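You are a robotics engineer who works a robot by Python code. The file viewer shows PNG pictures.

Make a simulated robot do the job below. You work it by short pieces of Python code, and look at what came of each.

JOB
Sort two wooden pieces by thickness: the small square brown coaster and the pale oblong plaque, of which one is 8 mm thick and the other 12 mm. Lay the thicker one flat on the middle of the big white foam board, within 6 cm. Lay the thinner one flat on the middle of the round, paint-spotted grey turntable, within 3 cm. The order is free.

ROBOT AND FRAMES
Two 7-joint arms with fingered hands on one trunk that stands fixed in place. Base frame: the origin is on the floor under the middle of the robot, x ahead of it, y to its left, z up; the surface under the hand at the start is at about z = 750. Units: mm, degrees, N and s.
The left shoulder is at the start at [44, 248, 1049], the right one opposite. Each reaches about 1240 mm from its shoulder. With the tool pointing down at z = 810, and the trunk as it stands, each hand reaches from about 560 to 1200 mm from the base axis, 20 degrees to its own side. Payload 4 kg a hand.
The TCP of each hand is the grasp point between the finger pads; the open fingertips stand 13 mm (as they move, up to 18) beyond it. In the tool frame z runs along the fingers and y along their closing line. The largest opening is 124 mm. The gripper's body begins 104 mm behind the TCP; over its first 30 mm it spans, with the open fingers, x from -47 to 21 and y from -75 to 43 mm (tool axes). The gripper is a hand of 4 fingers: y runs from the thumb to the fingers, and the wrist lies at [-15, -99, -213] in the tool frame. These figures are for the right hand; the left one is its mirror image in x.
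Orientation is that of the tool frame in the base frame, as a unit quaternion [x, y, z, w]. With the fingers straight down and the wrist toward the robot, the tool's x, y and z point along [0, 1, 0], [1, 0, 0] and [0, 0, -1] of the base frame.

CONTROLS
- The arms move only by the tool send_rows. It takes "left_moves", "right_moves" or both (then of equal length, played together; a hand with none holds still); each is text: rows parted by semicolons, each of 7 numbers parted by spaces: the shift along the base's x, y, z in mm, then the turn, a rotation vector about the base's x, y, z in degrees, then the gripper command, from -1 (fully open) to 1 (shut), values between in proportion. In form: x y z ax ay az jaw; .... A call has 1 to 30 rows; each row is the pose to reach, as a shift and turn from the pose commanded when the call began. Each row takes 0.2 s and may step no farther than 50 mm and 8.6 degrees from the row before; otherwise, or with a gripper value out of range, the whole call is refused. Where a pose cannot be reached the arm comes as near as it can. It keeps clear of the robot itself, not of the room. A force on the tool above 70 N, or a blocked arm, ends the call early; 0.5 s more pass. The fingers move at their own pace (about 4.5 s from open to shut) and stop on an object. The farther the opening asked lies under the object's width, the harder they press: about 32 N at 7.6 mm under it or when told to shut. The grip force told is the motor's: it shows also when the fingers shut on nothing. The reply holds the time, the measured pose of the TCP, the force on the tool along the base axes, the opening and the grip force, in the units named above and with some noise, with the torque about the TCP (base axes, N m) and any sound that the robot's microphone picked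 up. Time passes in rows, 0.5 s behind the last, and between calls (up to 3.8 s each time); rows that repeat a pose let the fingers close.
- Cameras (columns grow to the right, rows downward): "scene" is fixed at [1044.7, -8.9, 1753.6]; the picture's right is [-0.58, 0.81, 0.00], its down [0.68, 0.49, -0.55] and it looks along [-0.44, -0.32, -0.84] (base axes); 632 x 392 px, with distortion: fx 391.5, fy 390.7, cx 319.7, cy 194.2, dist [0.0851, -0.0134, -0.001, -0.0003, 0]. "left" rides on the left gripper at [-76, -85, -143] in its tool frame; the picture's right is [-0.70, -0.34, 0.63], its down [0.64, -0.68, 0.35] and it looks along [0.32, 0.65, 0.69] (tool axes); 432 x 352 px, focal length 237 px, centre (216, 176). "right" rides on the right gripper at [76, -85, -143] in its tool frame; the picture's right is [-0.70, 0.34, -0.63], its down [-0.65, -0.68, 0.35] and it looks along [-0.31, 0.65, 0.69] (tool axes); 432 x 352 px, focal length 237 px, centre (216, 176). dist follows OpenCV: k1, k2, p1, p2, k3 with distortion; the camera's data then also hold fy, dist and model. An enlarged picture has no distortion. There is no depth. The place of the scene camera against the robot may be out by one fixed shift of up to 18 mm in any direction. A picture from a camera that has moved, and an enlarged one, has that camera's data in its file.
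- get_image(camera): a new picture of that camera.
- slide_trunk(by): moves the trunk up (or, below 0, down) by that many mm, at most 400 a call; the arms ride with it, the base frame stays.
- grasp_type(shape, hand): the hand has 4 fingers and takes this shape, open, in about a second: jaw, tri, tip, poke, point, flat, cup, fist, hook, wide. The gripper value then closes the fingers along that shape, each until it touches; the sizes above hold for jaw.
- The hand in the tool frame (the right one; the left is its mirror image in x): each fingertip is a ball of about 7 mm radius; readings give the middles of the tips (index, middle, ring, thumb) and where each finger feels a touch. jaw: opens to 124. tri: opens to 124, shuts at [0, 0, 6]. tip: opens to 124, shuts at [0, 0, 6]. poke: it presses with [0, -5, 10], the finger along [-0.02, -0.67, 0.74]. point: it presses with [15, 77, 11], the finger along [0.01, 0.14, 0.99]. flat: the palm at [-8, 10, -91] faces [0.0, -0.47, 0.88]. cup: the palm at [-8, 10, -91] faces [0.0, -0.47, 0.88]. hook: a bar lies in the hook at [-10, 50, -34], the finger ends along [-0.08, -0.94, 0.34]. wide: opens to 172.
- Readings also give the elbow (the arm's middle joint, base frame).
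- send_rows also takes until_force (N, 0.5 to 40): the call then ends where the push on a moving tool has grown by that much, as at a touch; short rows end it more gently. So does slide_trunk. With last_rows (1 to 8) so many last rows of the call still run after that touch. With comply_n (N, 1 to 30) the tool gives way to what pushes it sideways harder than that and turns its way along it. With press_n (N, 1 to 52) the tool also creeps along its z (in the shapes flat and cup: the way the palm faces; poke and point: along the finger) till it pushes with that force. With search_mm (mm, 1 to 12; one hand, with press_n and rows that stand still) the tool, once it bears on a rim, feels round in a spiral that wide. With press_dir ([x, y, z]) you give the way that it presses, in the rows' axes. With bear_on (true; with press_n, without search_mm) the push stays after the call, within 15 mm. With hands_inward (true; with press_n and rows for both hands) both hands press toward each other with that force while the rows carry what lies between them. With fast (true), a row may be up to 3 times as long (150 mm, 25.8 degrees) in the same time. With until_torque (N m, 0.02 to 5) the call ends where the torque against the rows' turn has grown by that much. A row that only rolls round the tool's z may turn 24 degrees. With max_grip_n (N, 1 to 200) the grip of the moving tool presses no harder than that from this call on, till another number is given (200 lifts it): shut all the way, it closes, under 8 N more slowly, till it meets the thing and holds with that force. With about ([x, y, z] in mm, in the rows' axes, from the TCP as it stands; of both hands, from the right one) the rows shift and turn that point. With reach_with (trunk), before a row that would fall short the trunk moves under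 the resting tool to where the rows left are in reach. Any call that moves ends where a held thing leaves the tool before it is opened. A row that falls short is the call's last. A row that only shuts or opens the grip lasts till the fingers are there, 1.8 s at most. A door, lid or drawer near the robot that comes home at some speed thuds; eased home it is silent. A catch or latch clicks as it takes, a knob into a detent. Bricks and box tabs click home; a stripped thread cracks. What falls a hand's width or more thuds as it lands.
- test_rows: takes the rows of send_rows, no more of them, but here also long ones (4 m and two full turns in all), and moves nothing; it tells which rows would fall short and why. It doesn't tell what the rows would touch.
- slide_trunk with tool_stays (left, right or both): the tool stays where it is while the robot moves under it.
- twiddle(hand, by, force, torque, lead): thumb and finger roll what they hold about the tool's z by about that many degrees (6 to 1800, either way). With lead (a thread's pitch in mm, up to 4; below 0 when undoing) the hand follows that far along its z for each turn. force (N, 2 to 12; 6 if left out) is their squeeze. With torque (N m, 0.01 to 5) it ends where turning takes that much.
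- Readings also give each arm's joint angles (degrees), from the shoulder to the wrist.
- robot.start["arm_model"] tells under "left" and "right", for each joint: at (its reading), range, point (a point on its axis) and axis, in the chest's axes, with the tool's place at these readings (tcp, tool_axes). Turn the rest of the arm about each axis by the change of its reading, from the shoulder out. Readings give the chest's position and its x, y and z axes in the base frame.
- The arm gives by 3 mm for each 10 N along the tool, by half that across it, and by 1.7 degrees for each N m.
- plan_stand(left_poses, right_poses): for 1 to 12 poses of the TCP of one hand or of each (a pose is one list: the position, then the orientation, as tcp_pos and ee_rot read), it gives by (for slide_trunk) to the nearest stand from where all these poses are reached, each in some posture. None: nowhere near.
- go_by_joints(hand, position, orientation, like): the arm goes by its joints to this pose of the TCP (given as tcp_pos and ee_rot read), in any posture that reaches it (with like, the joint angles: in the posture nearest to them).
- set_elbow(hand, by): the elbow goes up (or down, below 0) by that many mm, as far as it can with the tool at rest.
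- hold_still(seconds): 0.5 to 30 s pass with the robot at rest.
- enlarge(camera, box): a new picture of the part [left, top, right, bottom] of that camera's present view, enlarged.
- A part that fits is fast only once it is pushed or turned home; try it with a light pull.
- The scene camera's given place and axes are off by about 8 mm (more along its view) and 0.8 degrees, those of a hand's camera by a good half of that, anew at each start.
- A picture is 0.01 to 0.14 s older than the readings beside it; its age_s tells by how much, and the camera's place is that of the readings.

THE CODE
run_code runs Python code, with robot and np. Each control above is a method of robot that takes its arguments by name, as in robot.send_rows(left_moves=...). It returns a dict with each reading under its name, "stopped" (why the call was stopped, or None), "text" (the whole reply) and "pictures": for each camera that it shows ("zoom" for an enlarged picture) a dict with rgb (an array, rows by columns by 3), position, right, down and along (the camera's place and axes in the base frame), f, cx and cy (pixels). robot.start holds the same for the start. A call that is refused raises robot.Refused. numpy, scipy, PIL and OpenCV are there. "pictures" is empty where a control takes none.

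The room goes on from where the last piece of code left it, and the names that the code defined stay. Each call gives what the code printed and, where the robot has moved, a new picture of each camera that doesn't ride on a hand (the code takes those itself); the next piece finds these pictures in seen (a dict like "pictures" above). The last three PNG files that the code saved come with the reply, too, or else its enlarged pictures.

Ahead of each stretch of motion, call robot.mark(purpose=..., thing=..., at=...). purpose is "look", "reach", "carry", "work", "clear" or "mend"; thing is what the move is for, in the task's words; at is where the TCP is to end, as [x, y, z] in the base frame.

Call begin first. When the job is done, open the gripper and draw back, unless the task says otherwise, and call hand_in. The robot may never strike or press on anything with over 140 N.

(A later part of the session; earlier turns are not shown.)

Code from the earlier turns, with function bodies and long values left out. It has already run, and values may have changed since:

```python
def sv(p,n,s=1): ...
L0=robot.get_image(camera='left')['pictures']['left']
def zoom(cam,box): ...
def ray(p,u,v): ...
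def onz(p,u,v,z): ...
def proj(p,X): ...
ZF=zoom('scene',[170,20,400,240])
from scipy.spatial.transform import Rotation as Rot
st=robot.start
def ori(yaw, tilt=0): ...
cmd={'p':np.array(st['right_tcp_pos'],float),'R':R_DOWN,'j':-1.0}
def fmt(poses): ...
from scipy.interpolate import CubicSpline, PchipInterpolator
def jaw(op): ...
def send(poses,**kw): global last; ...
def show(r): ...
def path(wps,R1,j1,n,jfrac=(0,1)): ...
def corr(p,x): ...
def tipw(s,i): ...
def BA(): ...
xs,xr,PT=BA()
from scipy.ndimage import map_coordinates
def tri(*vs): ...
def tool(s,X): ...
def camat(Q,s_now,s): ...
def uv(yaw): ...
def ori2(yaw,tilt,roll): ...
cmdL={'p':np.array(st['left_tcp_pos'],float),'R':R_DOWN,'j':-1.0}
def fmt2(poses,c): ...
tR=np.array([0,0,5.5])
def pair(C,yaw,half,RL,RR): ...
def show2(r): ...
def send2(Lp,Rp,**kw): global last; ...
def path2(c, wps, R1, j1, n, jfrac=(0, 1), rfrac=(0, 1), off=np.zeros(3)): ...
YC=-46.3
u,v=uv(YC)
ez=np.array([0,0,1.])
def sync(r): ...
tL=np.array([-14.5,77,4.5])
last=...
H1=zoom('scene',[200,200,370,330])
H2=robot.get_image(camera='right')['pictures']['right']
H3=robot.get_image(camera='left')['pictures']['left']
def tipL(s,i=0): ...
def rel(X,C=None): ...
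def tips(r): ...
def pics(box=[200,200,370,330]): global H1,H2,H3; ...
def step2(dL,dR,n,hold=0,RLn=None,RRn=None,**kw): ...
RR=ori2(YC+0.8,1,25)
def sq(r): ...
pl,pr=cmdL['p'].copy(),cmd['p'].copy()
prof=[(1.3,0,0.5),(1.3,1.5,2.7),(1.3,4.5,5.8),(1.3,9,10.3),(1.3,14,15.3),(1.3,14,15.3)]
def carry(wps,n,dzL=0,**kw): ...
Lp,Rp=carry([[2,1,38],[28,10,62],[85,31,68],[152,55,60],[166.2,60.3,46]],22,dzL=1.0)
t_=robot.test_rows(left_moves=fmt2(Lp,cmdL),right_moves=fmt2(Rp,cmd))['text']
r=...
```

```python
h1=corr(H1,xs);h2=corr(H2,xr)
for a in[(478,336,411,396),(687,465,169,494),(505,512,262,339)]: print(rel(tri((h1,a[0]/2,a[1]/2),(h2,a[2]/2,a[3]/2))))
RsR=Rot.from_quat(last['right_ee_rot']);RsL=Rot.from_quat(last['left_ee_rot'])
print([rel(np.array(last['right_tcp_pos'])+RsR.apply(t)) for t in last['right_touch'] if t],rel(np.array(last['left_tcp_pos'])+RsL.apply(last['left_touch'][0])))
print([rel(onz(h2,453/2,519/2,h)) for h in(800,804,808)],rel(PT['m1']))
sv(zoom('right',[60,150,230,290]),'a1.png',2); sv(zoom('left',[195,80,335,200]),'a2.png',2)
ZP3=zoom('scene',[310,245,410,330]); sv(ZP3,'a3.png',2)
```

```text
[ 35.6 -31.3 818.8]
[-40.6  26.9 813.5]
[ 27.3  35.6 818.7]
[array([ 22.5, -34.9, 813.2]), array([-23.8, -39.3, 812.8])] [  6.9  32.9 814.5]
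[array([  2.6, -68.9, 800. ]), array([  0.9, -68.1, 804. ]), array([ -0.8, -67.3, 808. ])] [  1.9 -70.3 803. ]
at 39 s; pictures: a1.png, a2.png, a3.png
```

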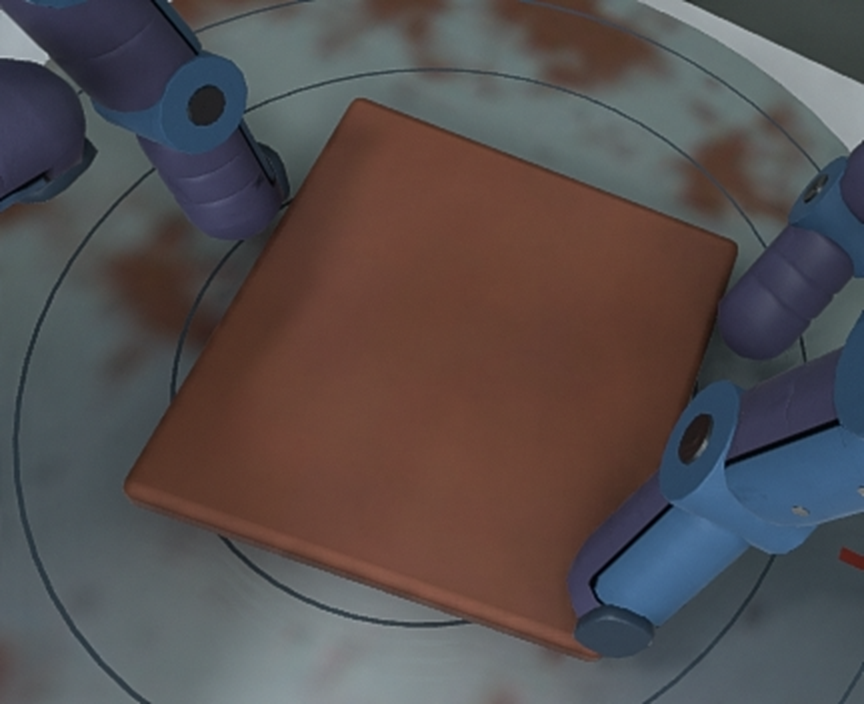

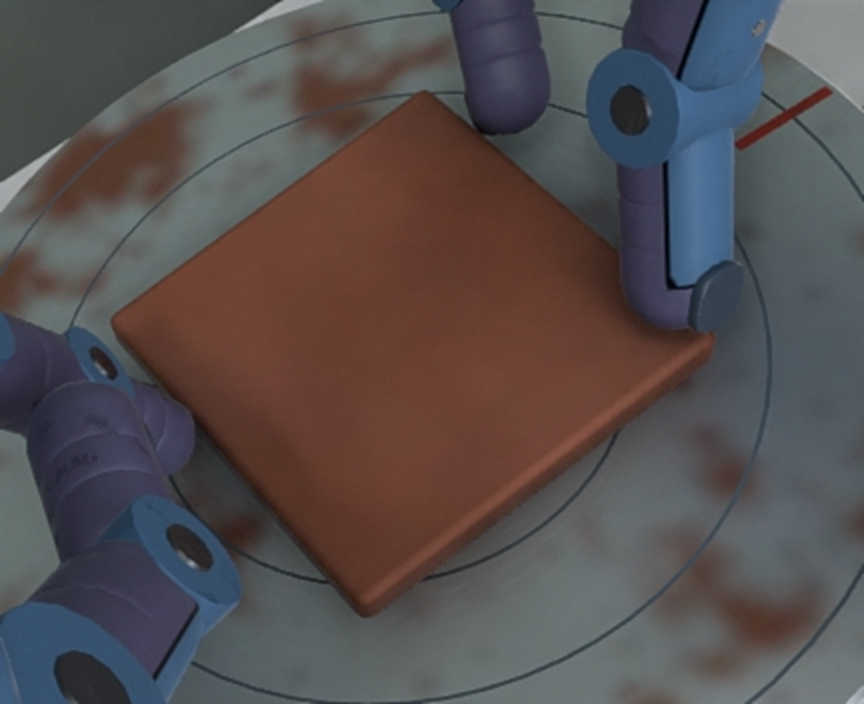

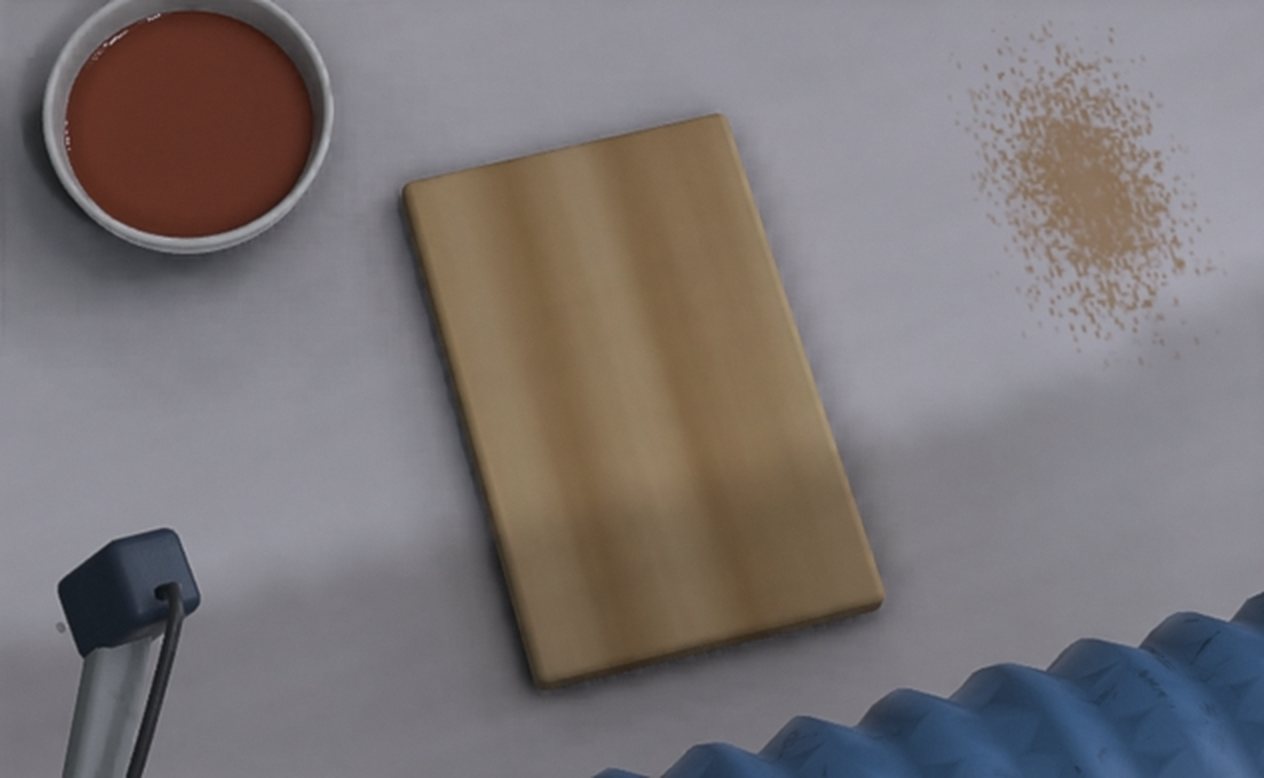

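```python
pl,pr,R0r=cmdL['p'].copy(),cmd['p'].copy(),cmd['R']
piv=pr+R0r.apply([0.6,-24.7,6.5])
def rpose(a,d):
    D=Rot.from_rotvec(v*a,degrees=True); return (piv+D.apply(pr-piv)+d,D*R0r,cmd['j'])
r=send2([(pl-ez*4.2*k/3,cmdL['R'],-1) for k in(1,2,3)],[rpose(5.5*k/3,0*ez) for k in(1,2,3)]); sq(r)
robot.mark(purpose='clear',thing='small square brown coaster',at=[905,-340,850])
pl=cmdL['p'].copy()
r=send2([(pl+v*a+ez*b,cmdL['R'],-1) for a,b in[(3.5,0),(8,2),(12,12),(16,30)]],[rpose(5.5,-v*a+ez*b) for a,b in[(0.3,0.3),(2.5,3),(7,13),(12,28)]]); sq(r)
pics([170,260,340,390])
zp=corr(ZP3,xs); PC=[onz(zp,a/2,b/2,762.4) for a,b in[(401,186),(723,111),(887,598),(538,678)]]; print(PC,np.mean(PC,0))
print([round(float(np.degrees(np.arctan2(*(PC[i]-PC[j])[1::-1]))),1) for i,j in[(0,1),(3,2),(3,0),(2,1)]],[round(float(np.linalg.norm(PC[i]-PC[j])),1) for i,j in[(0,1),(3,2),(3,0),(2,1)]])
```

```text
stopped: None  t 40.3
  left_tcp_pos [940.3, -203.7, 826.3]
  left_ee_rot [0.914, 0.356, -0.193, -0.016]
  left_contact_force [1.7, 3.3, -0.3]
  left_wrist_torque [0.09, -0.06, 0.22]
  left_finger_gap 116.1
  left_grasp_force 0.0
  left_fingertips [[-14.9, 75.8, 4.5], [8.9, -10.7, -70.2], [23.9, -14.4, -76.3], [-19.6, 48.3, -30.4]]
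  left_touch [[-18.5, 81.2, 9.6], None, None, None]
  left_joint angles [96.5, -3.3, -81.3, 36.3, 103.5, -67.7, -5.8]
  right_tcp_pos [917.6, -328.8, 821.8]
  right_ee_rot [0.906, 0.357, 0.182, -0.134]
  right_contact_force [-3.0, -2.8, 2.0]
  right_wrist_torque [-0.01, 0.05, -0.08]
  right_finger_gap 32.2
  right_grasp_force 0.0
  right_fingertips [[0.5, 23.8, 5.3], [-9.1, -7.2, -58.1], [-23.9, -9.9, -66.9], [0.2, -24.3, 6.8]]
  right_touch [[3.2, 23.6, 13.2], None, None, [-3.1, -23.0, 13.9]]
  right_joint angles [-52.1, 137.3, 44.6, 92.9, 69.6, -45.9, 117.0]
left F(u,v,z) -1.21 3.51 -0.3
right F(u,v,z) -0.05 -4.1 2.0
stopped: None  t 42.2
  left_tcp_pos [948.8, -192.4, 857.2]
  left_ee_rot [0.916, 0.351, -0.194, -0.016]
  left_contact_force [-0.4, 0.6, 0.4]
  left_wrist_torque [-0.02, 0.0, 0.04]
  left_finger_gap 0.1
  left_grasp_force 0.1
  left_fingertips [[-15.2, 75.3, 4.9], [8.9, -10.7, -70.2], [23.9, -14.4, -76.3], [-19.6, 48.3, -30.4]]
  left_joint angles [98.1, -4.0, -79.4, 33.3, 103.7, -70.6, -7.9]
  right_tcp_pos [909.4, -336.0, 849.7]
  right_ee_rot [0.905, 0.36, 0.182, -0.133]
  right_contact_force [-0.1, -0.1, -0.5]
  right_wrist_torque [0.0, -0.02, 0.02]
  right_finger_gap 32.8
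  right_grasp_force 0.1
  right_fingertips [[-0.5, 23.1, 5.1], [-9.2, -6.6, -56.9], [-23.9, -9.9, -66.9], [0.5, -25.1, 7.0]]
  right_joint angles [-49.4, 135.8, 44.5, 94.3, 71.4, -47.0, 114.9]
left F(u,v,z) -0.71 0.13 0.4
right F(u,v,z) 0.0 -0.14 -0.5
[array([ 681.04, -226.53,  762.4 ]), array([ 605.97, -162.22,  762.4 ]), array([703.12, -49.53, 762.4 ]), array([ 777.09, -115.63,  762.4 ])] [ 691.8  -138.48  762.4 ]
[-40.6, -41.8, 49.1, 49.2] [98.8, 99.2, 146.7, 148.8]
at 42 s; pictures: scene, a3.png, a1.png, a2.png
```

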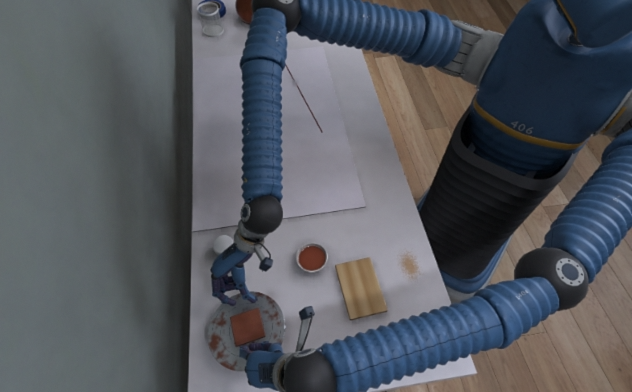

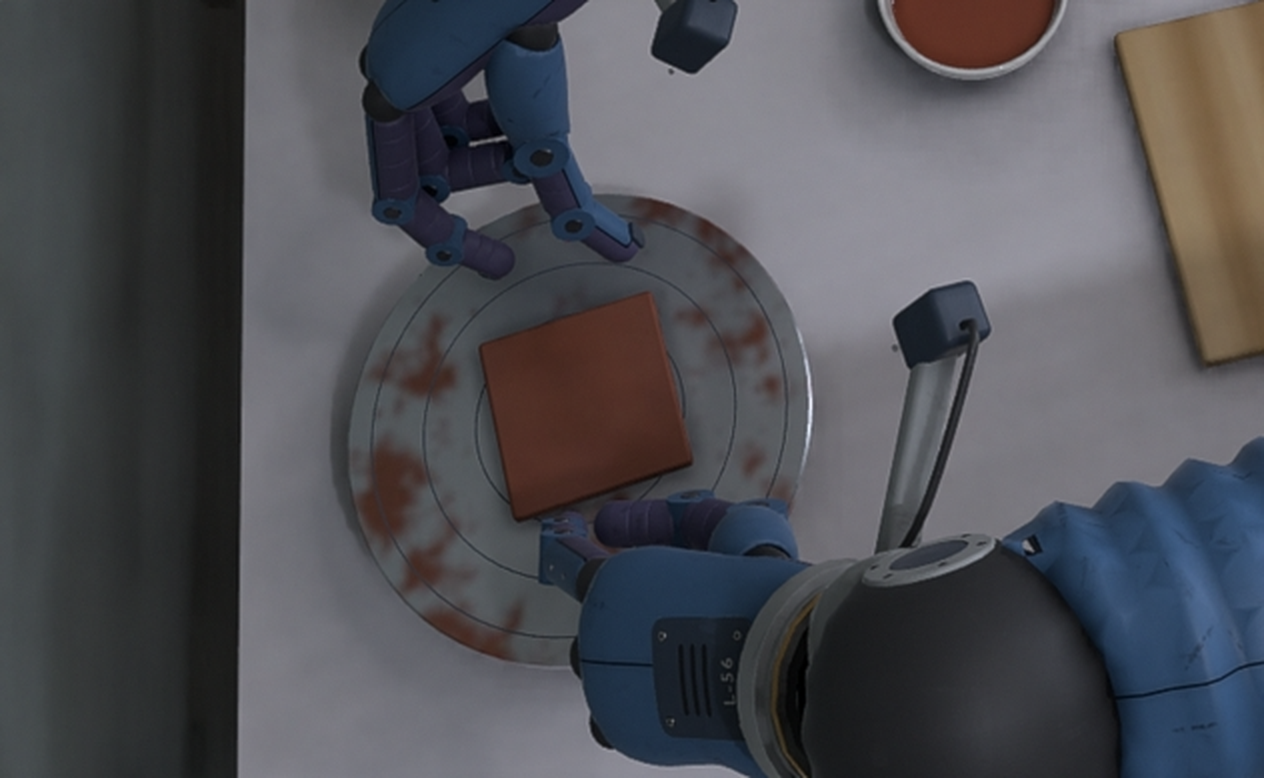

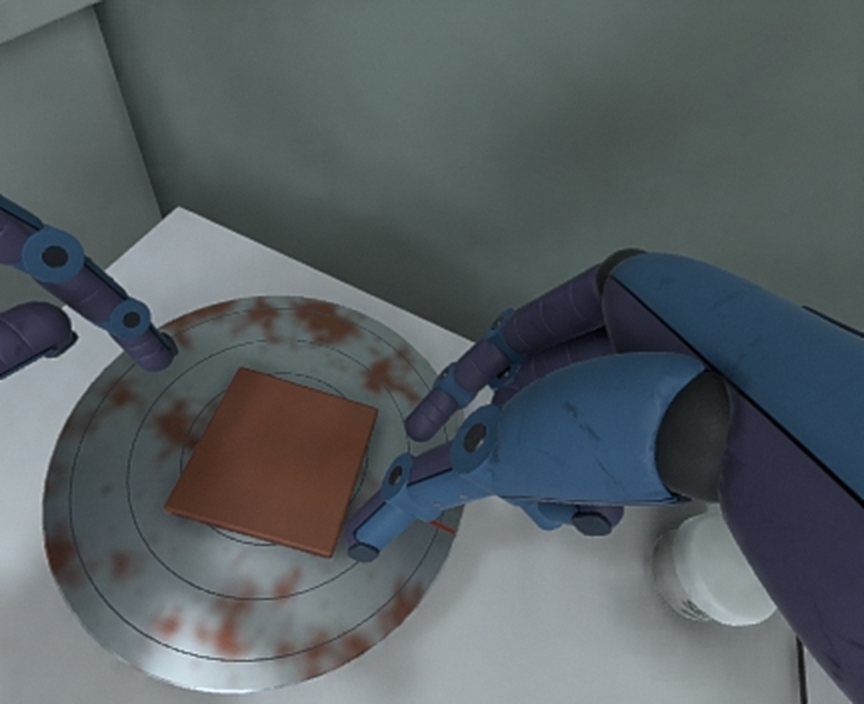

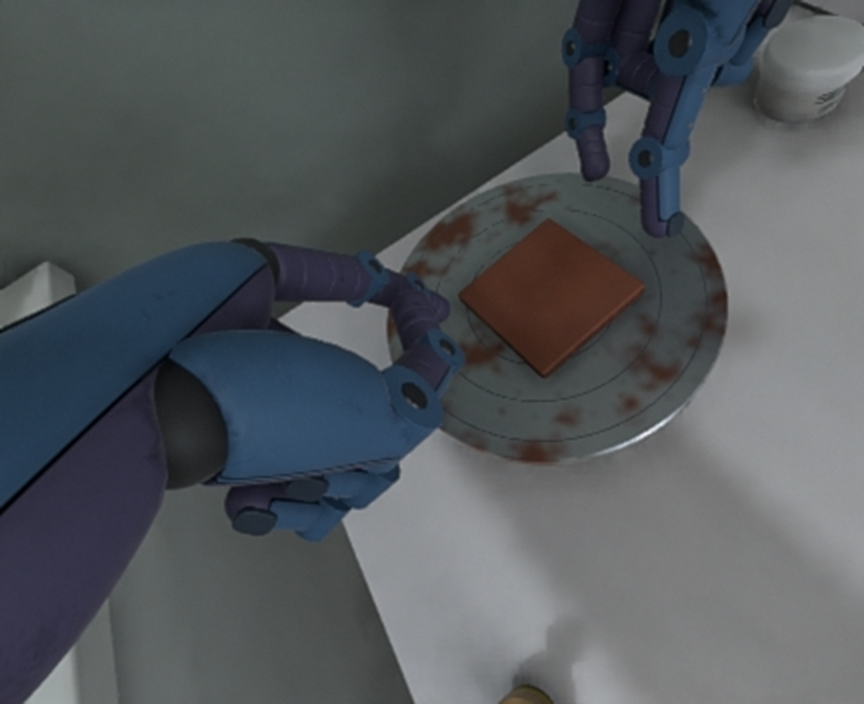

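```python
h1=corr(H1,xs); print('coaster rel',rel(np.mean([onz(h1,a/2,b/2,812) for a,b in[(479,346),(652,291),(693,460),(514,517)]],0)))
K=tri((L0,583/2,20/2),(H3,50/2,262/2)); print('cabinet corner',K,onz(L0,468/2,523/2,K[2]))
zf=corr(ZF,xs); FC=[onz(zf,a/2,b/2,755) for a,b in[(302,746),(918,657),(765,91),(307,137)]]; FM=np.mean(FC,0); print(FC,FM,[onz(zf,a/2,b/2,757) for a,b in[(619,128),(762,391)]])
PL=np.array([691.8,-138.5,0]); YP=-41.0
def oriL(yaw,dy=15,roll=-30): return Rot.from_rotvec(uv(yaw)[0]*roll,degrees=True)*ori(yaw+dy,0)
for yE in(-41,-50,-58):
    def pp(C,yaw,h=82): return pair(np.array(C,float)-uv(yaw)[0]*5,yaw,h,oriL(yaw),ori2(yaw,0,9))
    sq2=[pp([820,-220,845],-43,70),pp([692,-138,810],YP,90),pp([692,-138,759],YP),pp([692,-138,790],YP),pp([590,-280,790],YP*.75+yE*.25),pp([510,-430,790],(YP+yE)/2),pp([440,-580,790],YP*.25+yE*.75),pp([385,-690,770],yE),pp([379,-710,764],yE)]
    print(yE,robot.test_rows(left_moves=fmt2([s[0] for s in sq2],cmdL),right_moves=fmt2([s[1] for s in sq2],cmd))['text'].split('left fingertips')[0])
print([ (s[0][0]+s[0][1].apply([15,-99,-213])).round() for s in sq2])
sv(zoom('scene',[260,45,350,140]),'a1.png',2)
```

```text
coaster rel [ -3.3  -2.7 812. ]
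cabinet corner [1266.99 -267.72  855.29] [939.65  58.37 855.29]
[array([ 828.13, -618.55,  755.  ]), array([ 469.49, -259.53,  755.  ]), array([ -62.91, -794.03,  755.  ]), array([  291.73, -1157.75,   755.  ])] [ 381.61 -707.46  755.  ] [array([  84.01, -886.33,  757.  ]), array([ 305.79, -535.9 ,  757.  ])]
-41 left hand would fall short: row 7, 9 (row 7: the arm would meet the other arm; short by 98.0 mm and 0.0 degrees; no clear posture reaches the last pose from here; it does with the tool turned by [-13.0, -4.0, 7.0] degrees about the base axes; with reach_with the robot looks for a place from which the rows are in reach)
right hand would fall short: row 6, 7 (row 6: joint 4 at its end (1 is at the shoulder); short by 149.0 mm and 0.0 degrees; another posture of the arm reaches the last pose; with reach_with the robot looks for a place from which the rows are in reach)

-50 left hand would fall short: row 7, 8 (row 7: the arm would meet the other arm; short by 147.0 mm and 2.0 degrees; the last pose is in reach with the trunk moved by 50.0 mm; with reach_with the robot looks for a place from which the rows are in reach)
right hand would fall short: row 6, 7, 8 (row 6: joint 4 at its end (1 is at the shoulder); short by 159.0 mm and 2.0 degrees; another posture of the arm reaches the last pose; with reach_with the robot looks for a place from which the rows are in reach)

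-58 left hand would fall short: row 7, 8, 9 (row 7: the arm would meet the other arm; short by 154.0 mm and 4.0 degrees; another posture of the arm reaches the last pose; with reach_with the robot looks for a place from which the rows are in reach)
right hand would fall short: row 6, 7, 8, 9 (row 6: joint 4 at its end (1 is at the shoulder); short by 165.0 mm and 4.0 degrees; another posture of the arm reaches the last pose; with reach_with the robot looks for a place from which the rows are in reach)

[array([ 798.,   24., 1042.]), array([ 675.,  121., 1007.]), array([670., 115., 956.]), array([670., 115., 987.]), array([586., -26., 987.]), array([ 525., -177.,  987.]), array([ 474., -329.,  987.]), array([ 437., -442.,  967.]), array([ 431., -462.,  961.])]
at 42 s; pictures: scene, a1.png
```

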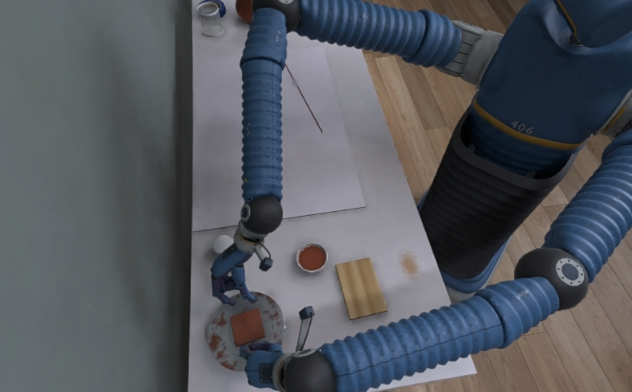

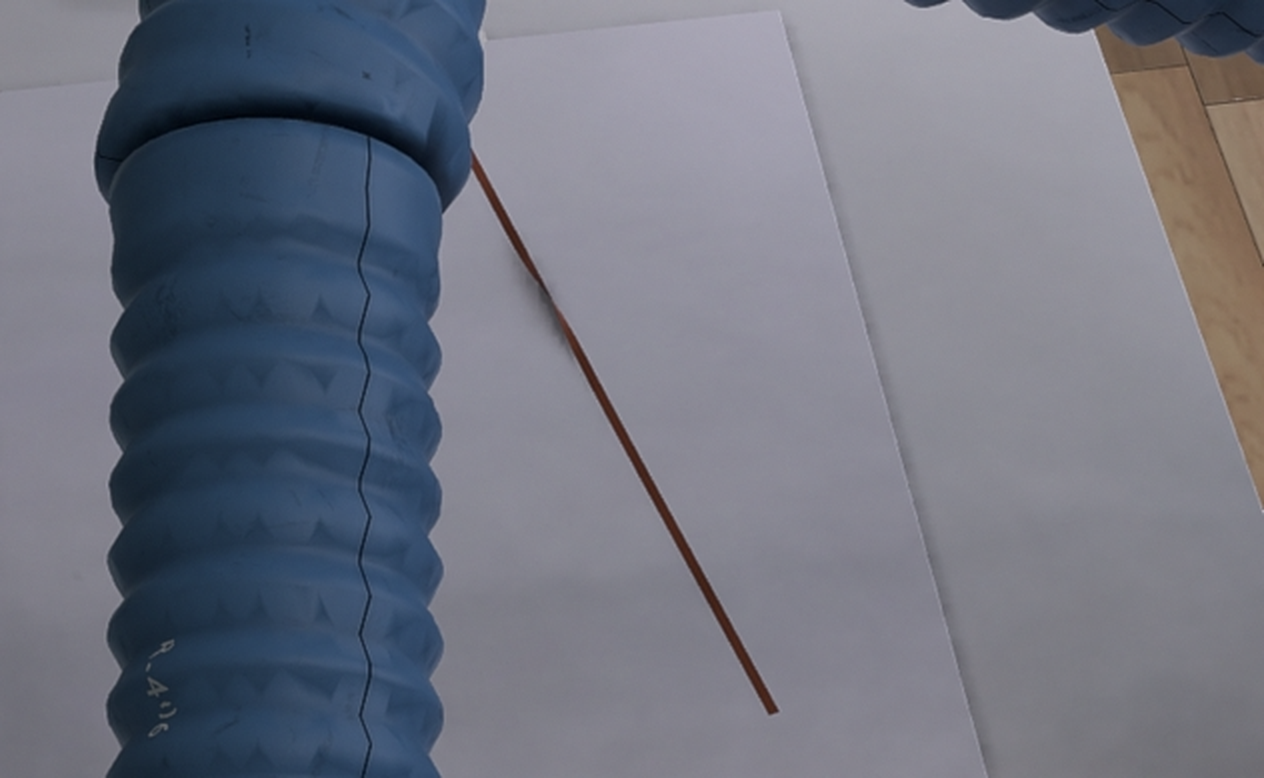

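```python
def trial(mid,yE,rollR=9,dy=15,rollL=-30,verbose=False):
    def pp(C,yaw,h=82): return pair(np.array(C,float)-uv(yaw)[0]*5,yaw,h,oriL(yaw,dy,rollL),ori2(yaw,0,rollR))
    n=len(mid)
    sq2=[pp([820,-220,845],-43,70),pp([692,-138,810],YP,90),pp([692,-138,759],YP),pp([692,-138,790],YP)]+[pp([*m,790],YP+(yE-YP)*(i+1)/(n+1)) for i,m in enumerate(mid)]+[pp([392,-690,770],yE),pp([382,-707,764],yE)]
    t=robot.test_rows(left_moves=fmt2([s[0] for s in sq2],cmdL),right_moves=fmt2([s[1] for s in sq2],cmd))['text'].split('left fingertips')[0]
    print((yE,rollR,dy,rollL),' | '.join(l.split('; ')[0]+' '+(l.split('; ')[1] if '; ' in l else '') for l in t.strip().split('\n')))
midA=[(590,-270),(560,-420),(510,-570)]
midB=[(600,-270),(590,-420),(540,-570)]
for mid in(midA,midB):
    print(mid)
    for yE in(-41,-50):
        for rollR in(9,15,22):
            trial(mid,yE,rollR)
```

```text
[(590, -270), (560, -420), (510, -570)]
(-41, 9, 15, -30) every row is in reach 
(-41, 15, 15, -30) right hand would fall short: row 5, 6 (row 5: joint 4 at its end (1 is at the shoulder) short by 18.0 mm and 0.0 degrees
(-41, 22, 15, -30) right hand would fall short: row 5, 6 (row 5: joint 4 at its end (1 is at the shoulder) short by 43.0 mm and 0.0 degrees
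(-50, 9, 15, -30) every row is in reach 
(-50, 15, 15, -30) right hand would fall short: row 5, 6 (row 5: joint 4 at its end (1 is at the shoulder) short by 22.0 mm and 0.0 degrees
(-50, 22, 15, -30) right hand would fall short: row 5, 6, 7 (row 5: joint 4 at its end (1 is at the shoulder) short by 46.0 mm and 1.0 degrees
[(600, -270), (590, -420), (540, -570)]
(-41, 9, 15, -30) every row is in reach 
(-41, 15, 15, -30) every row is in reach 
(-41, 22, 15, -30) right hand would fall short: row 5 (row 5: joint 4 at its end (1 is at the shoulder) short by 21.0 mm and 0.0 degrees
(-50, 9, 15, -30) every row is in reach 
(-50, 15, 15, -30) every row is in reach 
(-50, 22, 15, -30) right hand would fall short: row 5, 6 (row 5: joint 4 at its end (1 is at the shoulder) short by 30.0 mm and 0.0 degrees
at 42 s; pictures: scene
```

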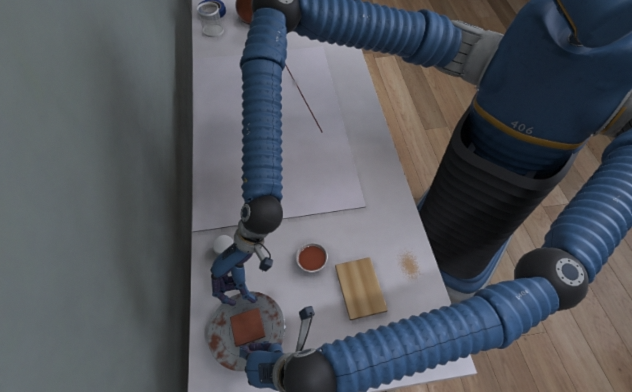

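```python
AM=st['arm_model']
def fk(side,q,s,dz=0):
    m=AM[side]; Rc_=Rot.identity(); t=np.zeros(3); P_=[];A_=[]
    for i in range(7):
        p=np.array(m['point'][i]); a=np.array(m['axis'][i]); P_.append(Rc_.apply(p)+t); A_.append(Rc_.apply(a))
        Ri=Rot.from_rotvec(a*np.radians(q[i]-m['at'][i])); t=t+Rc_.apply(p-Ri.apply(p)); Rc_=Rc_*Ri
    C_=Rot.from_matrix(np.array(s['chest axes']).T); c=np.array(s['chest position'])+[0,0,dz]
    return C_.apply(Rc_.apply(m['tcp'])+t)+c, C_*Rc_*Rot.from_matrix(np.array(m['tool_axes']).T), C_.apply(P_)+c, C_.apply(A_)
def track(side,q,poses,s,dz=0):
    q=np.array(q,float); out=[]; rg=np.array(AM[side]['range'])
    for p,R,_ in poses:
        for it in range(150):
            x,Rx,P_,A_=fk(side,q,s,dz); e=np.r_[p-x,(R*Rx.inv()).as_rotvec()*200]; n=np.linalg.norm(e)
            if n<.3: break
            e*=min(1,8/n); J=np.vstack([np.cross(A_,x-P_).T,A_.T*200])
            w=np.clip(np.minimum(q-rg[:,0],rg[:,1]-q)/10,0.02,1)
            q=np.clip(q+np.degrees(w*(np.linalg.pinv(J*w)@e)),rg[:,0],rg[:,1])
        out.append((q.round(),P_[3].round(),round(n,1)))
    return out
print(last['left_elbow'],last['right_elbow'],last['chest position'],last['chest axes'])
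print('check',track('left',[72.0,-1.2,-51.7,72.2,62.1,-82.2,15.2],[(cmdL['p'],cmdL['R'],0)],last))
def pp(C,yaw,h=82): return pair(np.array(C,float)-uv(yaw)[0]*5,yaw,h,oriL(yaw),ori2(yaw,0,8))
sq2=[pp([820,-220,845],-43,70),pp([692,-138,810],YP,90),pp([692,-138,759],YP),pp([692,-138,795],YP),pp([600,-270,795],YP),pp([580,-420,790],-43),pp([520,-570,785],-45),pp([392,-690,770],-47),pp([382,-707,764],-47)]
for dz in(0,100):
  for k,side in enumerate(('left','right')):
    print(side,dz)
    for o in track(side,last[side+'_joint angles'],[s[k] for s in sq2],last,dz): print('  ',*o)
```

```text
[561.0, 175.4, 1043.8] [392.3, -596.2, 1227.6] [12.9, -4.4, 1053.0] [[0.9847, 0.0005, -0.174], [0.0001, 1.0, 0.0033], [0.174, -0.0032, 0.9847]]
check [(array([ 90., -10., -46.,  30.,  69., -80., -10.]), array([552., 132., 988.]), np.float64(0.0))]
left 0
   [ 96.  24. -85.  86.  91. -54.  41.] [ 536.  427. 1018.] 0.1
   [ 94.  40. -88. 109.  83. -51.  53.] [ 467.  555. 1007.] 0.0
   [ 91.  39. -89. 109.  78. -48.  54.] [467. 551. 982.] 0.0
   [ 93.  40. -88. 109.  81. -50.  55.] [ 468.  552. 1000.] 0.0
   [ 93.  28. -89. 116.  66. -54.  77.] [520. 461. 993.] 0.0
   [ 93.  11. -90. 105.  63. -56.  81.] [560. 315. 986.] 0.0
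   [ 92.  -5. -91.  94.  60. -57.  86.] [557. 163. 981.] 0.1
   [ 90. -21. -93.  88.  55. -60.  93.] [514.  30. 968.] 0.0
   [ 88. -23. -92.  86.  53. -61.  92.] [502.  14. 951.] 0.1
right 0
   [-42. 141.  41. 112.  69. -65. 120.] [ 392. -559. 1285.] 0.0
   [-42. 142.  42. 131.  63. -72. 137.] [ 395. -552. 1290.] 0.0
   [-48. 143.  42. 129.  58. -73. 141.] [ 425. -541. 1256.] 0.0
   [-44. 142.  42. 130.  62. -73. 138.] [ 408. -545. 1280.] 0.0
   [-31. 123.  27. 142.  52. -72. 131.] [ 264. -675. 1253.] 0.0
   [ -1. 118. -11. 139.  48. -57. 120.] [ 125. -708. 1280.] 0.0
   [ 19. 127. -43. 134.  42. -37. 116.] [  29. -680. 1340.] 0.1
   [ 33. 133. -71. 130.  29. -20. 117.] [ -71. -650. 1359.] 0.1
   [ 34. 133. -73. 128.  27. -19. 116.] [ -77. -652. 1354.] 0.0
left 100
   [ 90.  24. -88.  84.  87. -48.  40.] [ 531.  424. 1067.] 0.1
   [ 88.  39. -91. 107.  76. -45.  53.] [ 463.  550. 1058.] 0.0
   [ 84.  38. -92. 105.  72. -42.  53.] [ 462.  542. 1032.] 0.0
   [ 87.  39. -91. 107.  74. -44.  54.] [ 464.  546. 1050.] 0.0
   [ 85.  28. -91. 113.  58. -51.  76.] [ 507.  458. 1022.] 0.0
   [ 84.  11. -92. 102.  55. -53.  80.] [ 544.  314. 1006.] 0.0
   [ 83.  -5. -92.  91.  52. -55.  83.] [538. 164. 995.] 0.1
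   [ 79. -20. -95.  85.  45. -59.  90.] [490.  36. 974.] 0.0
   [ 77. -22. -95.  82.  44. -59.  89.] [477.  19. 963.] 0.0
right 100
   [-51. 142.  40. 111.  60. -63. 128.] [ 429. -551. 1333.] 0.0
   [-53. 143.  41. 129.  52. -73. 144.] [ 441. -542. 1320.] 0.0
   [-60. 144.  41. 126.  48. -73. 146.] [ 464. -533. 1277.] 0.0
   [-56. 143.  42. 127.  51. -73. 144.] [ 451. -538. 1305.] 0.0
   [-44. 127.  25. 139.  39. -71. 141.] [ 328. -655. 1313.] 0.0
   [-18. 106.  -2. 136.  35. -64. 120.] [ 144. -748. 1256.] 0.0
   [  8. 118. -42. 131.  25. -40. 128.] [  79. -718. 1370.] 0.1
   [ 26. 124. -73. 127.   4. -26. 139.] [ -15. -700. 1400.] 0.1
   [ 28. 123. -76. 125.   2. -24. 139.] [ -23. -702. 1395.] 0.0
at 42 s; pictures: none, as the robot has not moved
```

```python
CC=PL.copy(); u,v=uv(YP)
RL=oriL(YP); RR=ori2(YP,0,8)
robot.mark(purpose='reach',thing='pale oblong plaque',at=[635,-198,764])
eL=CC+v*90-u*4; eR=CC-v*90-u*4
Lp=path2(cmdL,[[880,-180,852],eL+[25,-20,822],eL+ez*785,eL+ez*763],RL,-1,15,rfrac=(0,.85),off=tL)
Rp=path2(cmd,[[790,-280,850],eR+[28,-14,822],eR+ez*785,eR+ez*763],RR,jaw(46),15,jfrac=(0,.4),rfrac=(0,.85),off=tR)
t_=robot.test_rows(left_moves=fmt2(Lp,cmdL),right_moves=fmt2(Rp,cmd))['text']; print(t_)
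if t_.startswith('every'):
    r=send2(Lp,Rp); tips(r); pics([280,220,440,350])
```

```text
every row is in reach
left fingertips at the last pose, as now bent (base frame): [[746.0, -66.0, 766.0], [703.0, 22.0, 831.0], [708.0, 37.0, 829.0], [731.0, -44.0, 802.0]]
right fingertips at the last pose, as now bent (base frame): [[646.0, -218.0, 764.0], [612.0, -212.0, 824.0], [599.0, -222.0, 832.0], [611.0, -186.0, 762.0]]
stopped: None  t 46.4
  left_tcp_pos [686.3, -16.7, 772.0]
  left_ee_rot [0.818, 0.512, -0.25, 0.076]
  left_contact_force [-0.3, 0.1, 0.4]
  left_wrist_torque [0.01, -0.01, 0.01]
  left_finger_gap 0.1
  left_grasp_force 0.1
  left_fingertips [[-15.2, 75.3, 4.9], [8.9, -10.7, -70.2], [23.9, -14.4, -76.3], [-19.6, 48.3, -30.4]]
  left_joint angles [91.9, 40.2, -89.5, 108.7, 80.2, -47.7, 53.4]
  right_tcp_pos [629.1, -202.4, 768.5]
  right_ee_rot [0.908, 0.412, 0.065, -0.03]
  right_contact_force [0.3, -0.5, 0.2]
  right_wrist_torque [0.01, -0.02, 0.0]
  right_finger_gap 46.4
  right_grasp_force 0.0
  right_fingertips [[0.0, 29.7, 5.4], [-9.2, -7.9, -56.8], [-23.9, -9.9, -66.9], [1.1, -30.9, 6.5]]
  right_joint angles [-48.2, 140.4, 43.4, 130.7, 57.4, -74.7, 139.6]
L [ -7.4  90.1 765.3] Ridx [ 24.3 -88.7 763.1] Rth [-36.3 -87.2 762.3]
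at 46 s; pictures: scene, a3.png, a1.png, a2.png
```

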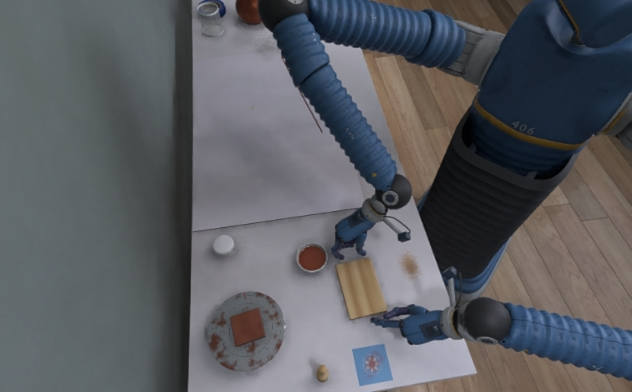

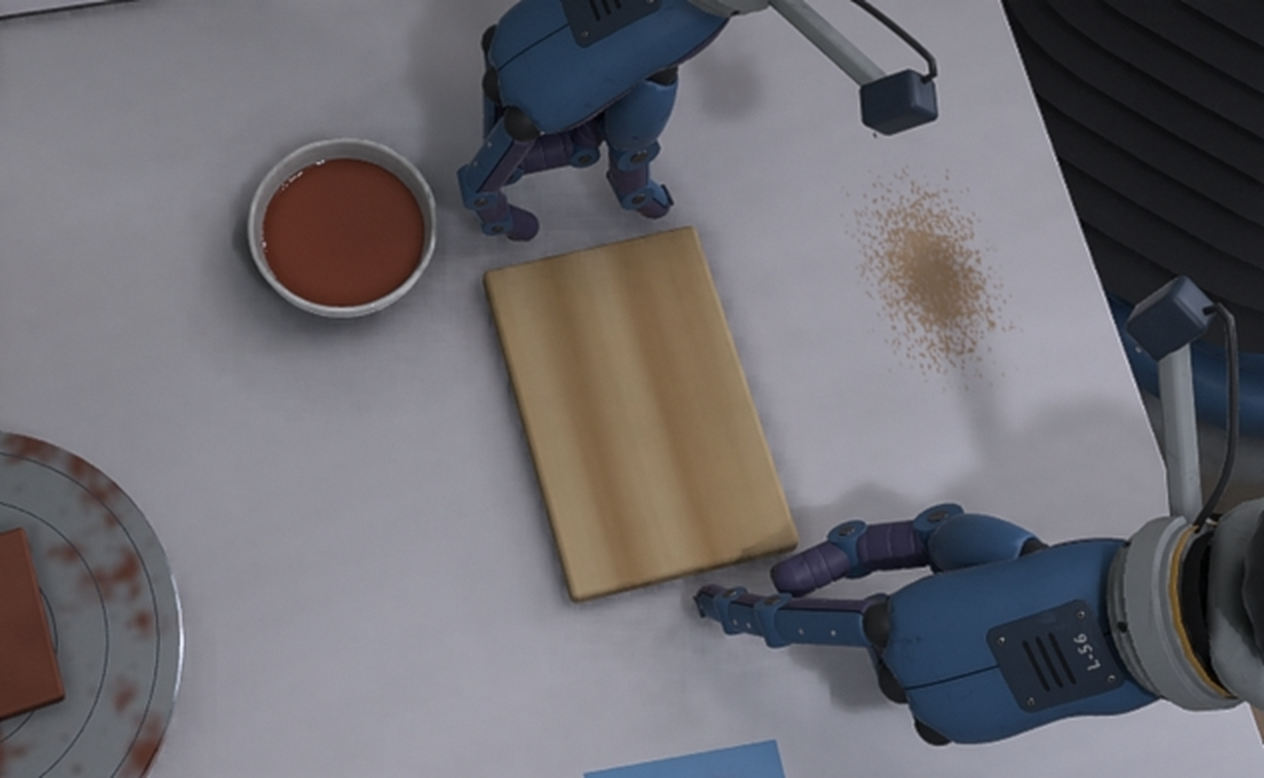

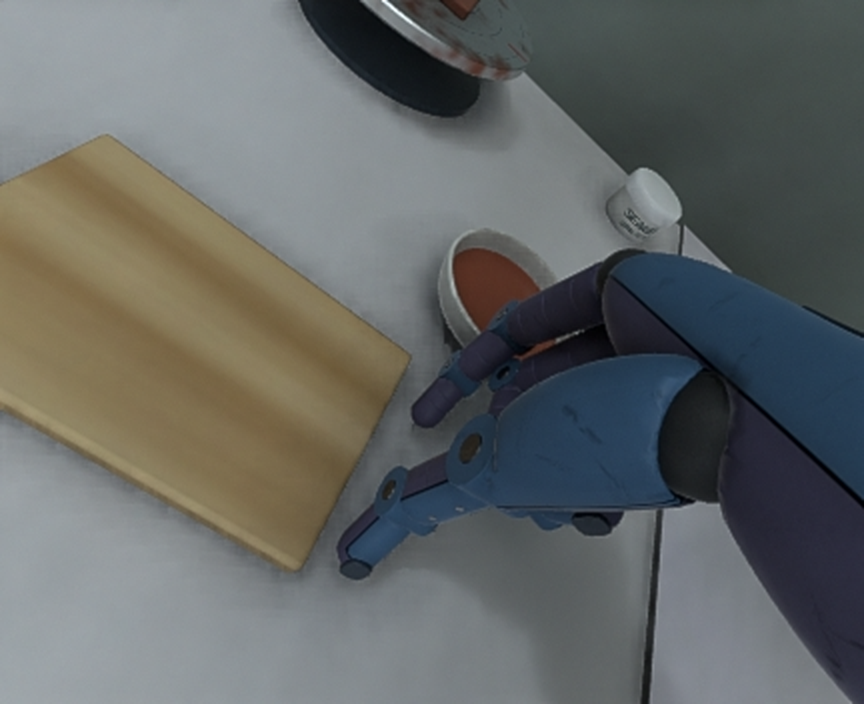

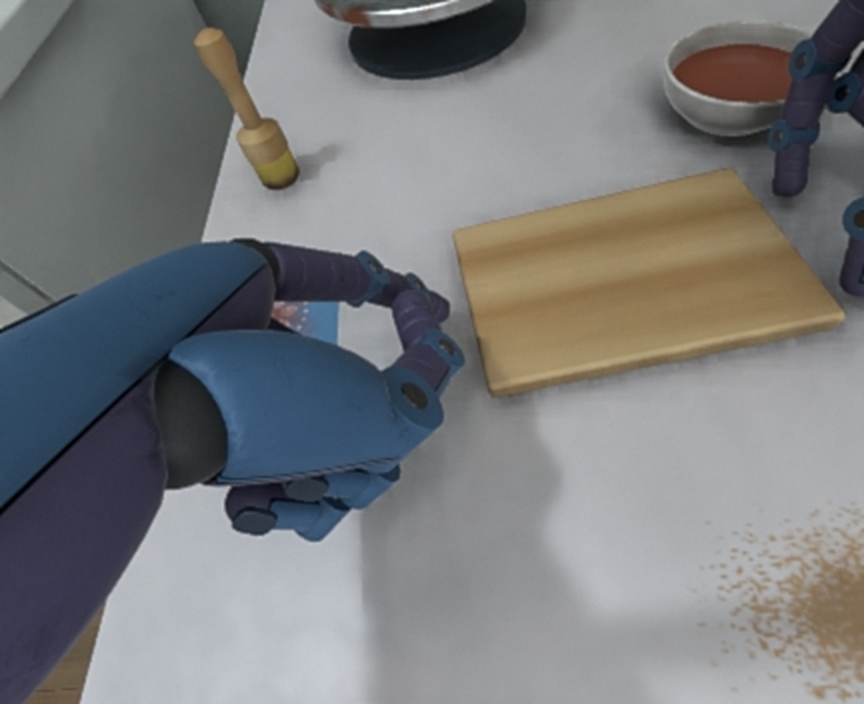

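```python
T1=zoom('left',[235,150,335,215]); sv(T1,'a1.png',2)
b1=onz(H3,497/2,397/2,750.4); b2=onz(H3,640/2,368/2,750.4); g=T1['rgb'].astype(float)
print([(float(h),round(float(map_coordinates(g[...,0],[ (q_:=np.array([proj(T1,b1+(b2-b1)*t+[0,0,h]) for t in np.linspace(.1,1,100)]))[:,1]-.5,q_[:,0]-.5],order=1).mean())),round(float(map_coordinates(g[...,2],[q_[:,1]-.5,q_[:,0]-.5],order=1).mean()))) for h in np.arange(-3,17,1)])
h2=corr(H2,xr); print([rel(onz(h2,a/2,b/2,762.4)) for a,b in[(106,132),(413,357),(299,571)]])
h1=corr(H1,xs); print([rel(onz(h1,a/2,b/2,762.4)) for a,b in[(484,273),(694,225),(799,543),(572,595)]], rel(onz(h1,712/2,601/2,765.3)))
```

```text
[(-3.0, 115, 110), (-2.0, 98, 92), (-1.0, 94, 80), (0.0, 107, 72), (1.0, 113, 70), (2.0, 115, 72), (3.0, 117, 73), (4.0, 119, 75), (5.0, 122, 77), (6.0, 127, 80), (7.0, 139, 89), (8.0, 152, 99), (9.0, 166, 111), (10.0, 173, 116), (11.0, 174, 118), (12.0, 174, 117), (13.0, 171, 114), (14.0, 166, 110), (15.0, 159, 105), (16.0, 158, 104)]
[array([ 46.6,  71.9, 762.4]), array([ 46.8, -74.8, 762.4]), array([-50.5, -73.7, 762.4])]
[array([ 48.8, -73.5, 762.4]), array([-49.5, -73.7, 762.4]), array([-49.2,  74.4, 762.4]), array([ 49.3,  73. , 762.4])] [ -5.9  89.6 765.3]
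at 46 s; pictures: a1.png
```

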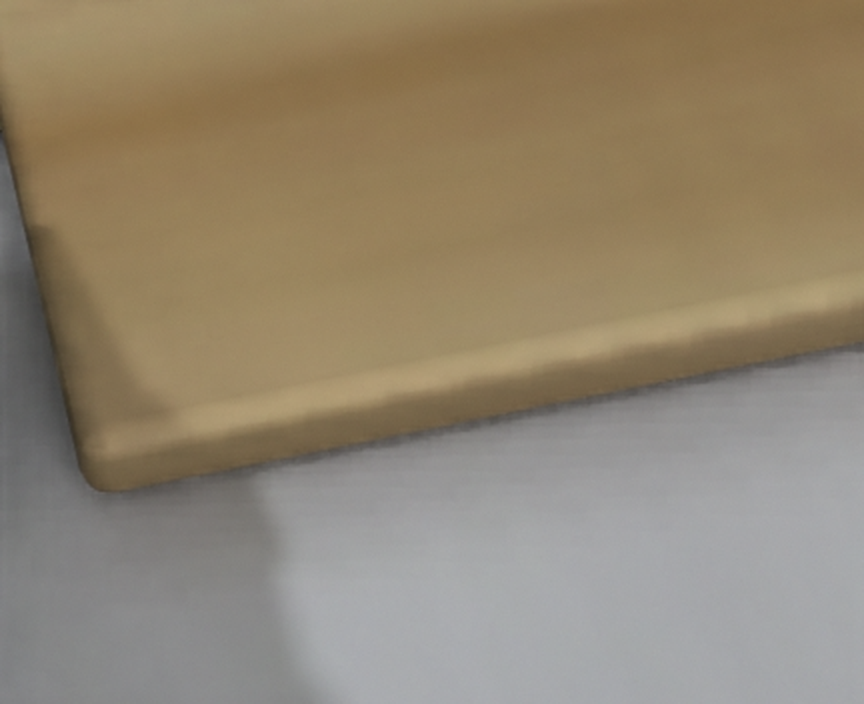

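```python
pl,pr=cmdL['p'].copy(),cmd['p'].copy()
RR2=ori2(YP+0.6,0,8)
Lp=[(pl+u*a-v*b-ez*c,RL,-1) for a,b,c in[(1.5,1.5,3.5),(3,4,6.5),(3.5,7,7.5),(3.5,10,7.5),(3.5,12.5,7.5),(3.5,12.5,7.5),(3.5,12.5,7.5)]]
Rp=[(pr+u*a+v*b-ez*c,RR2,cmd['j']) for a,b,c in[(1,1,2),(2,3,3.6),(2.5,5.5,4.2),(2.5,8.5,4.2),(2.5,10.5,4.2),(2.5,10.5,4.2),(2.5,10.5,4.2)]]
r=send2(Lp,Rp); tips(r); sq(r)
def touches(r):
    for s in('left','right'):
        R_=Rot.from_quat(r[s+'_ee_rot']); print(s,[rel(np.array(r[s+'_tcp_pos'])+R_.apply(t)) for t in r.get(s+'_touch',[]) if t])
touches(r); pics([280,220,440,350])
```

```text
stopped: None  t 48.1
  left_tcp_pos [681.7, -28.7, 764.8]
  left_ee_rot [0.817, 0.514, -0.249, 0.077]
  left_contact_force [2.4, 1.8, 0.0]
  left_mean force [1.66, 1.95, 0.73]
  left_wrist_torque [-0.01, -0.01, 0.22]
  left_finger_gap 116.2
  left_grasp_force 0.0
  left_fingertips [[-13.7, 78.6, 3.7], [8.9, -10.7, -70.2], [23.9, -14.4, -76.3], [-19.6, 48.3, -30.4]]
  left_touch [[-17.4, 76.7, 6.8], None, None, None]
  left_joint angles [91.3, 39.2, -89.7, 109.0, 78.0, -47.6, 55.7]
  right_tcp_pos [637.5, -198.3, 763.8]
  right_ee_rot [0.906, 0.417, 0.064, -0.026]
  right_contact_force [-1.6, -2.2, -0.3]
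  right_mean force [-2.06, -2.11, 0.27]
  right_wrist_torque [0.02, 0.0, 0.02]
  right_finger_gap 45.3
  right_grasp_force 0.1
  right_fingertips [[0.0, 29.7, 5.4], [-9.2, -7.9, -56.8], [-23.9, -9.9, -66.9], [0.1, -30.5, 6.8]]
  right_touch [[6.0, 31.1, 4.6], None, None, [5.1, -29.7, 7.8]]
  right_joint angles [-48.9, 141.6, 43.6, 129.6, 57.1, -74.4, 139.5]
L [ -0.2  81.  758. ] Ridx [ 28.  -79.8 758.6] Rth [-32.2 -79.9 756.9]
left F(u,v,z) -0.03 2.56 0.73
right F(u,v,z) -0.17 -2.94 0.27
left [array([ -1.1,  75.9, 757.4])]
right [array([ 29.3, -74. , 760.3]), array([-31.4, -74.8, 756.6])]
at 48 s; pictures: scene, a3.png, a1.png, a2.png
```

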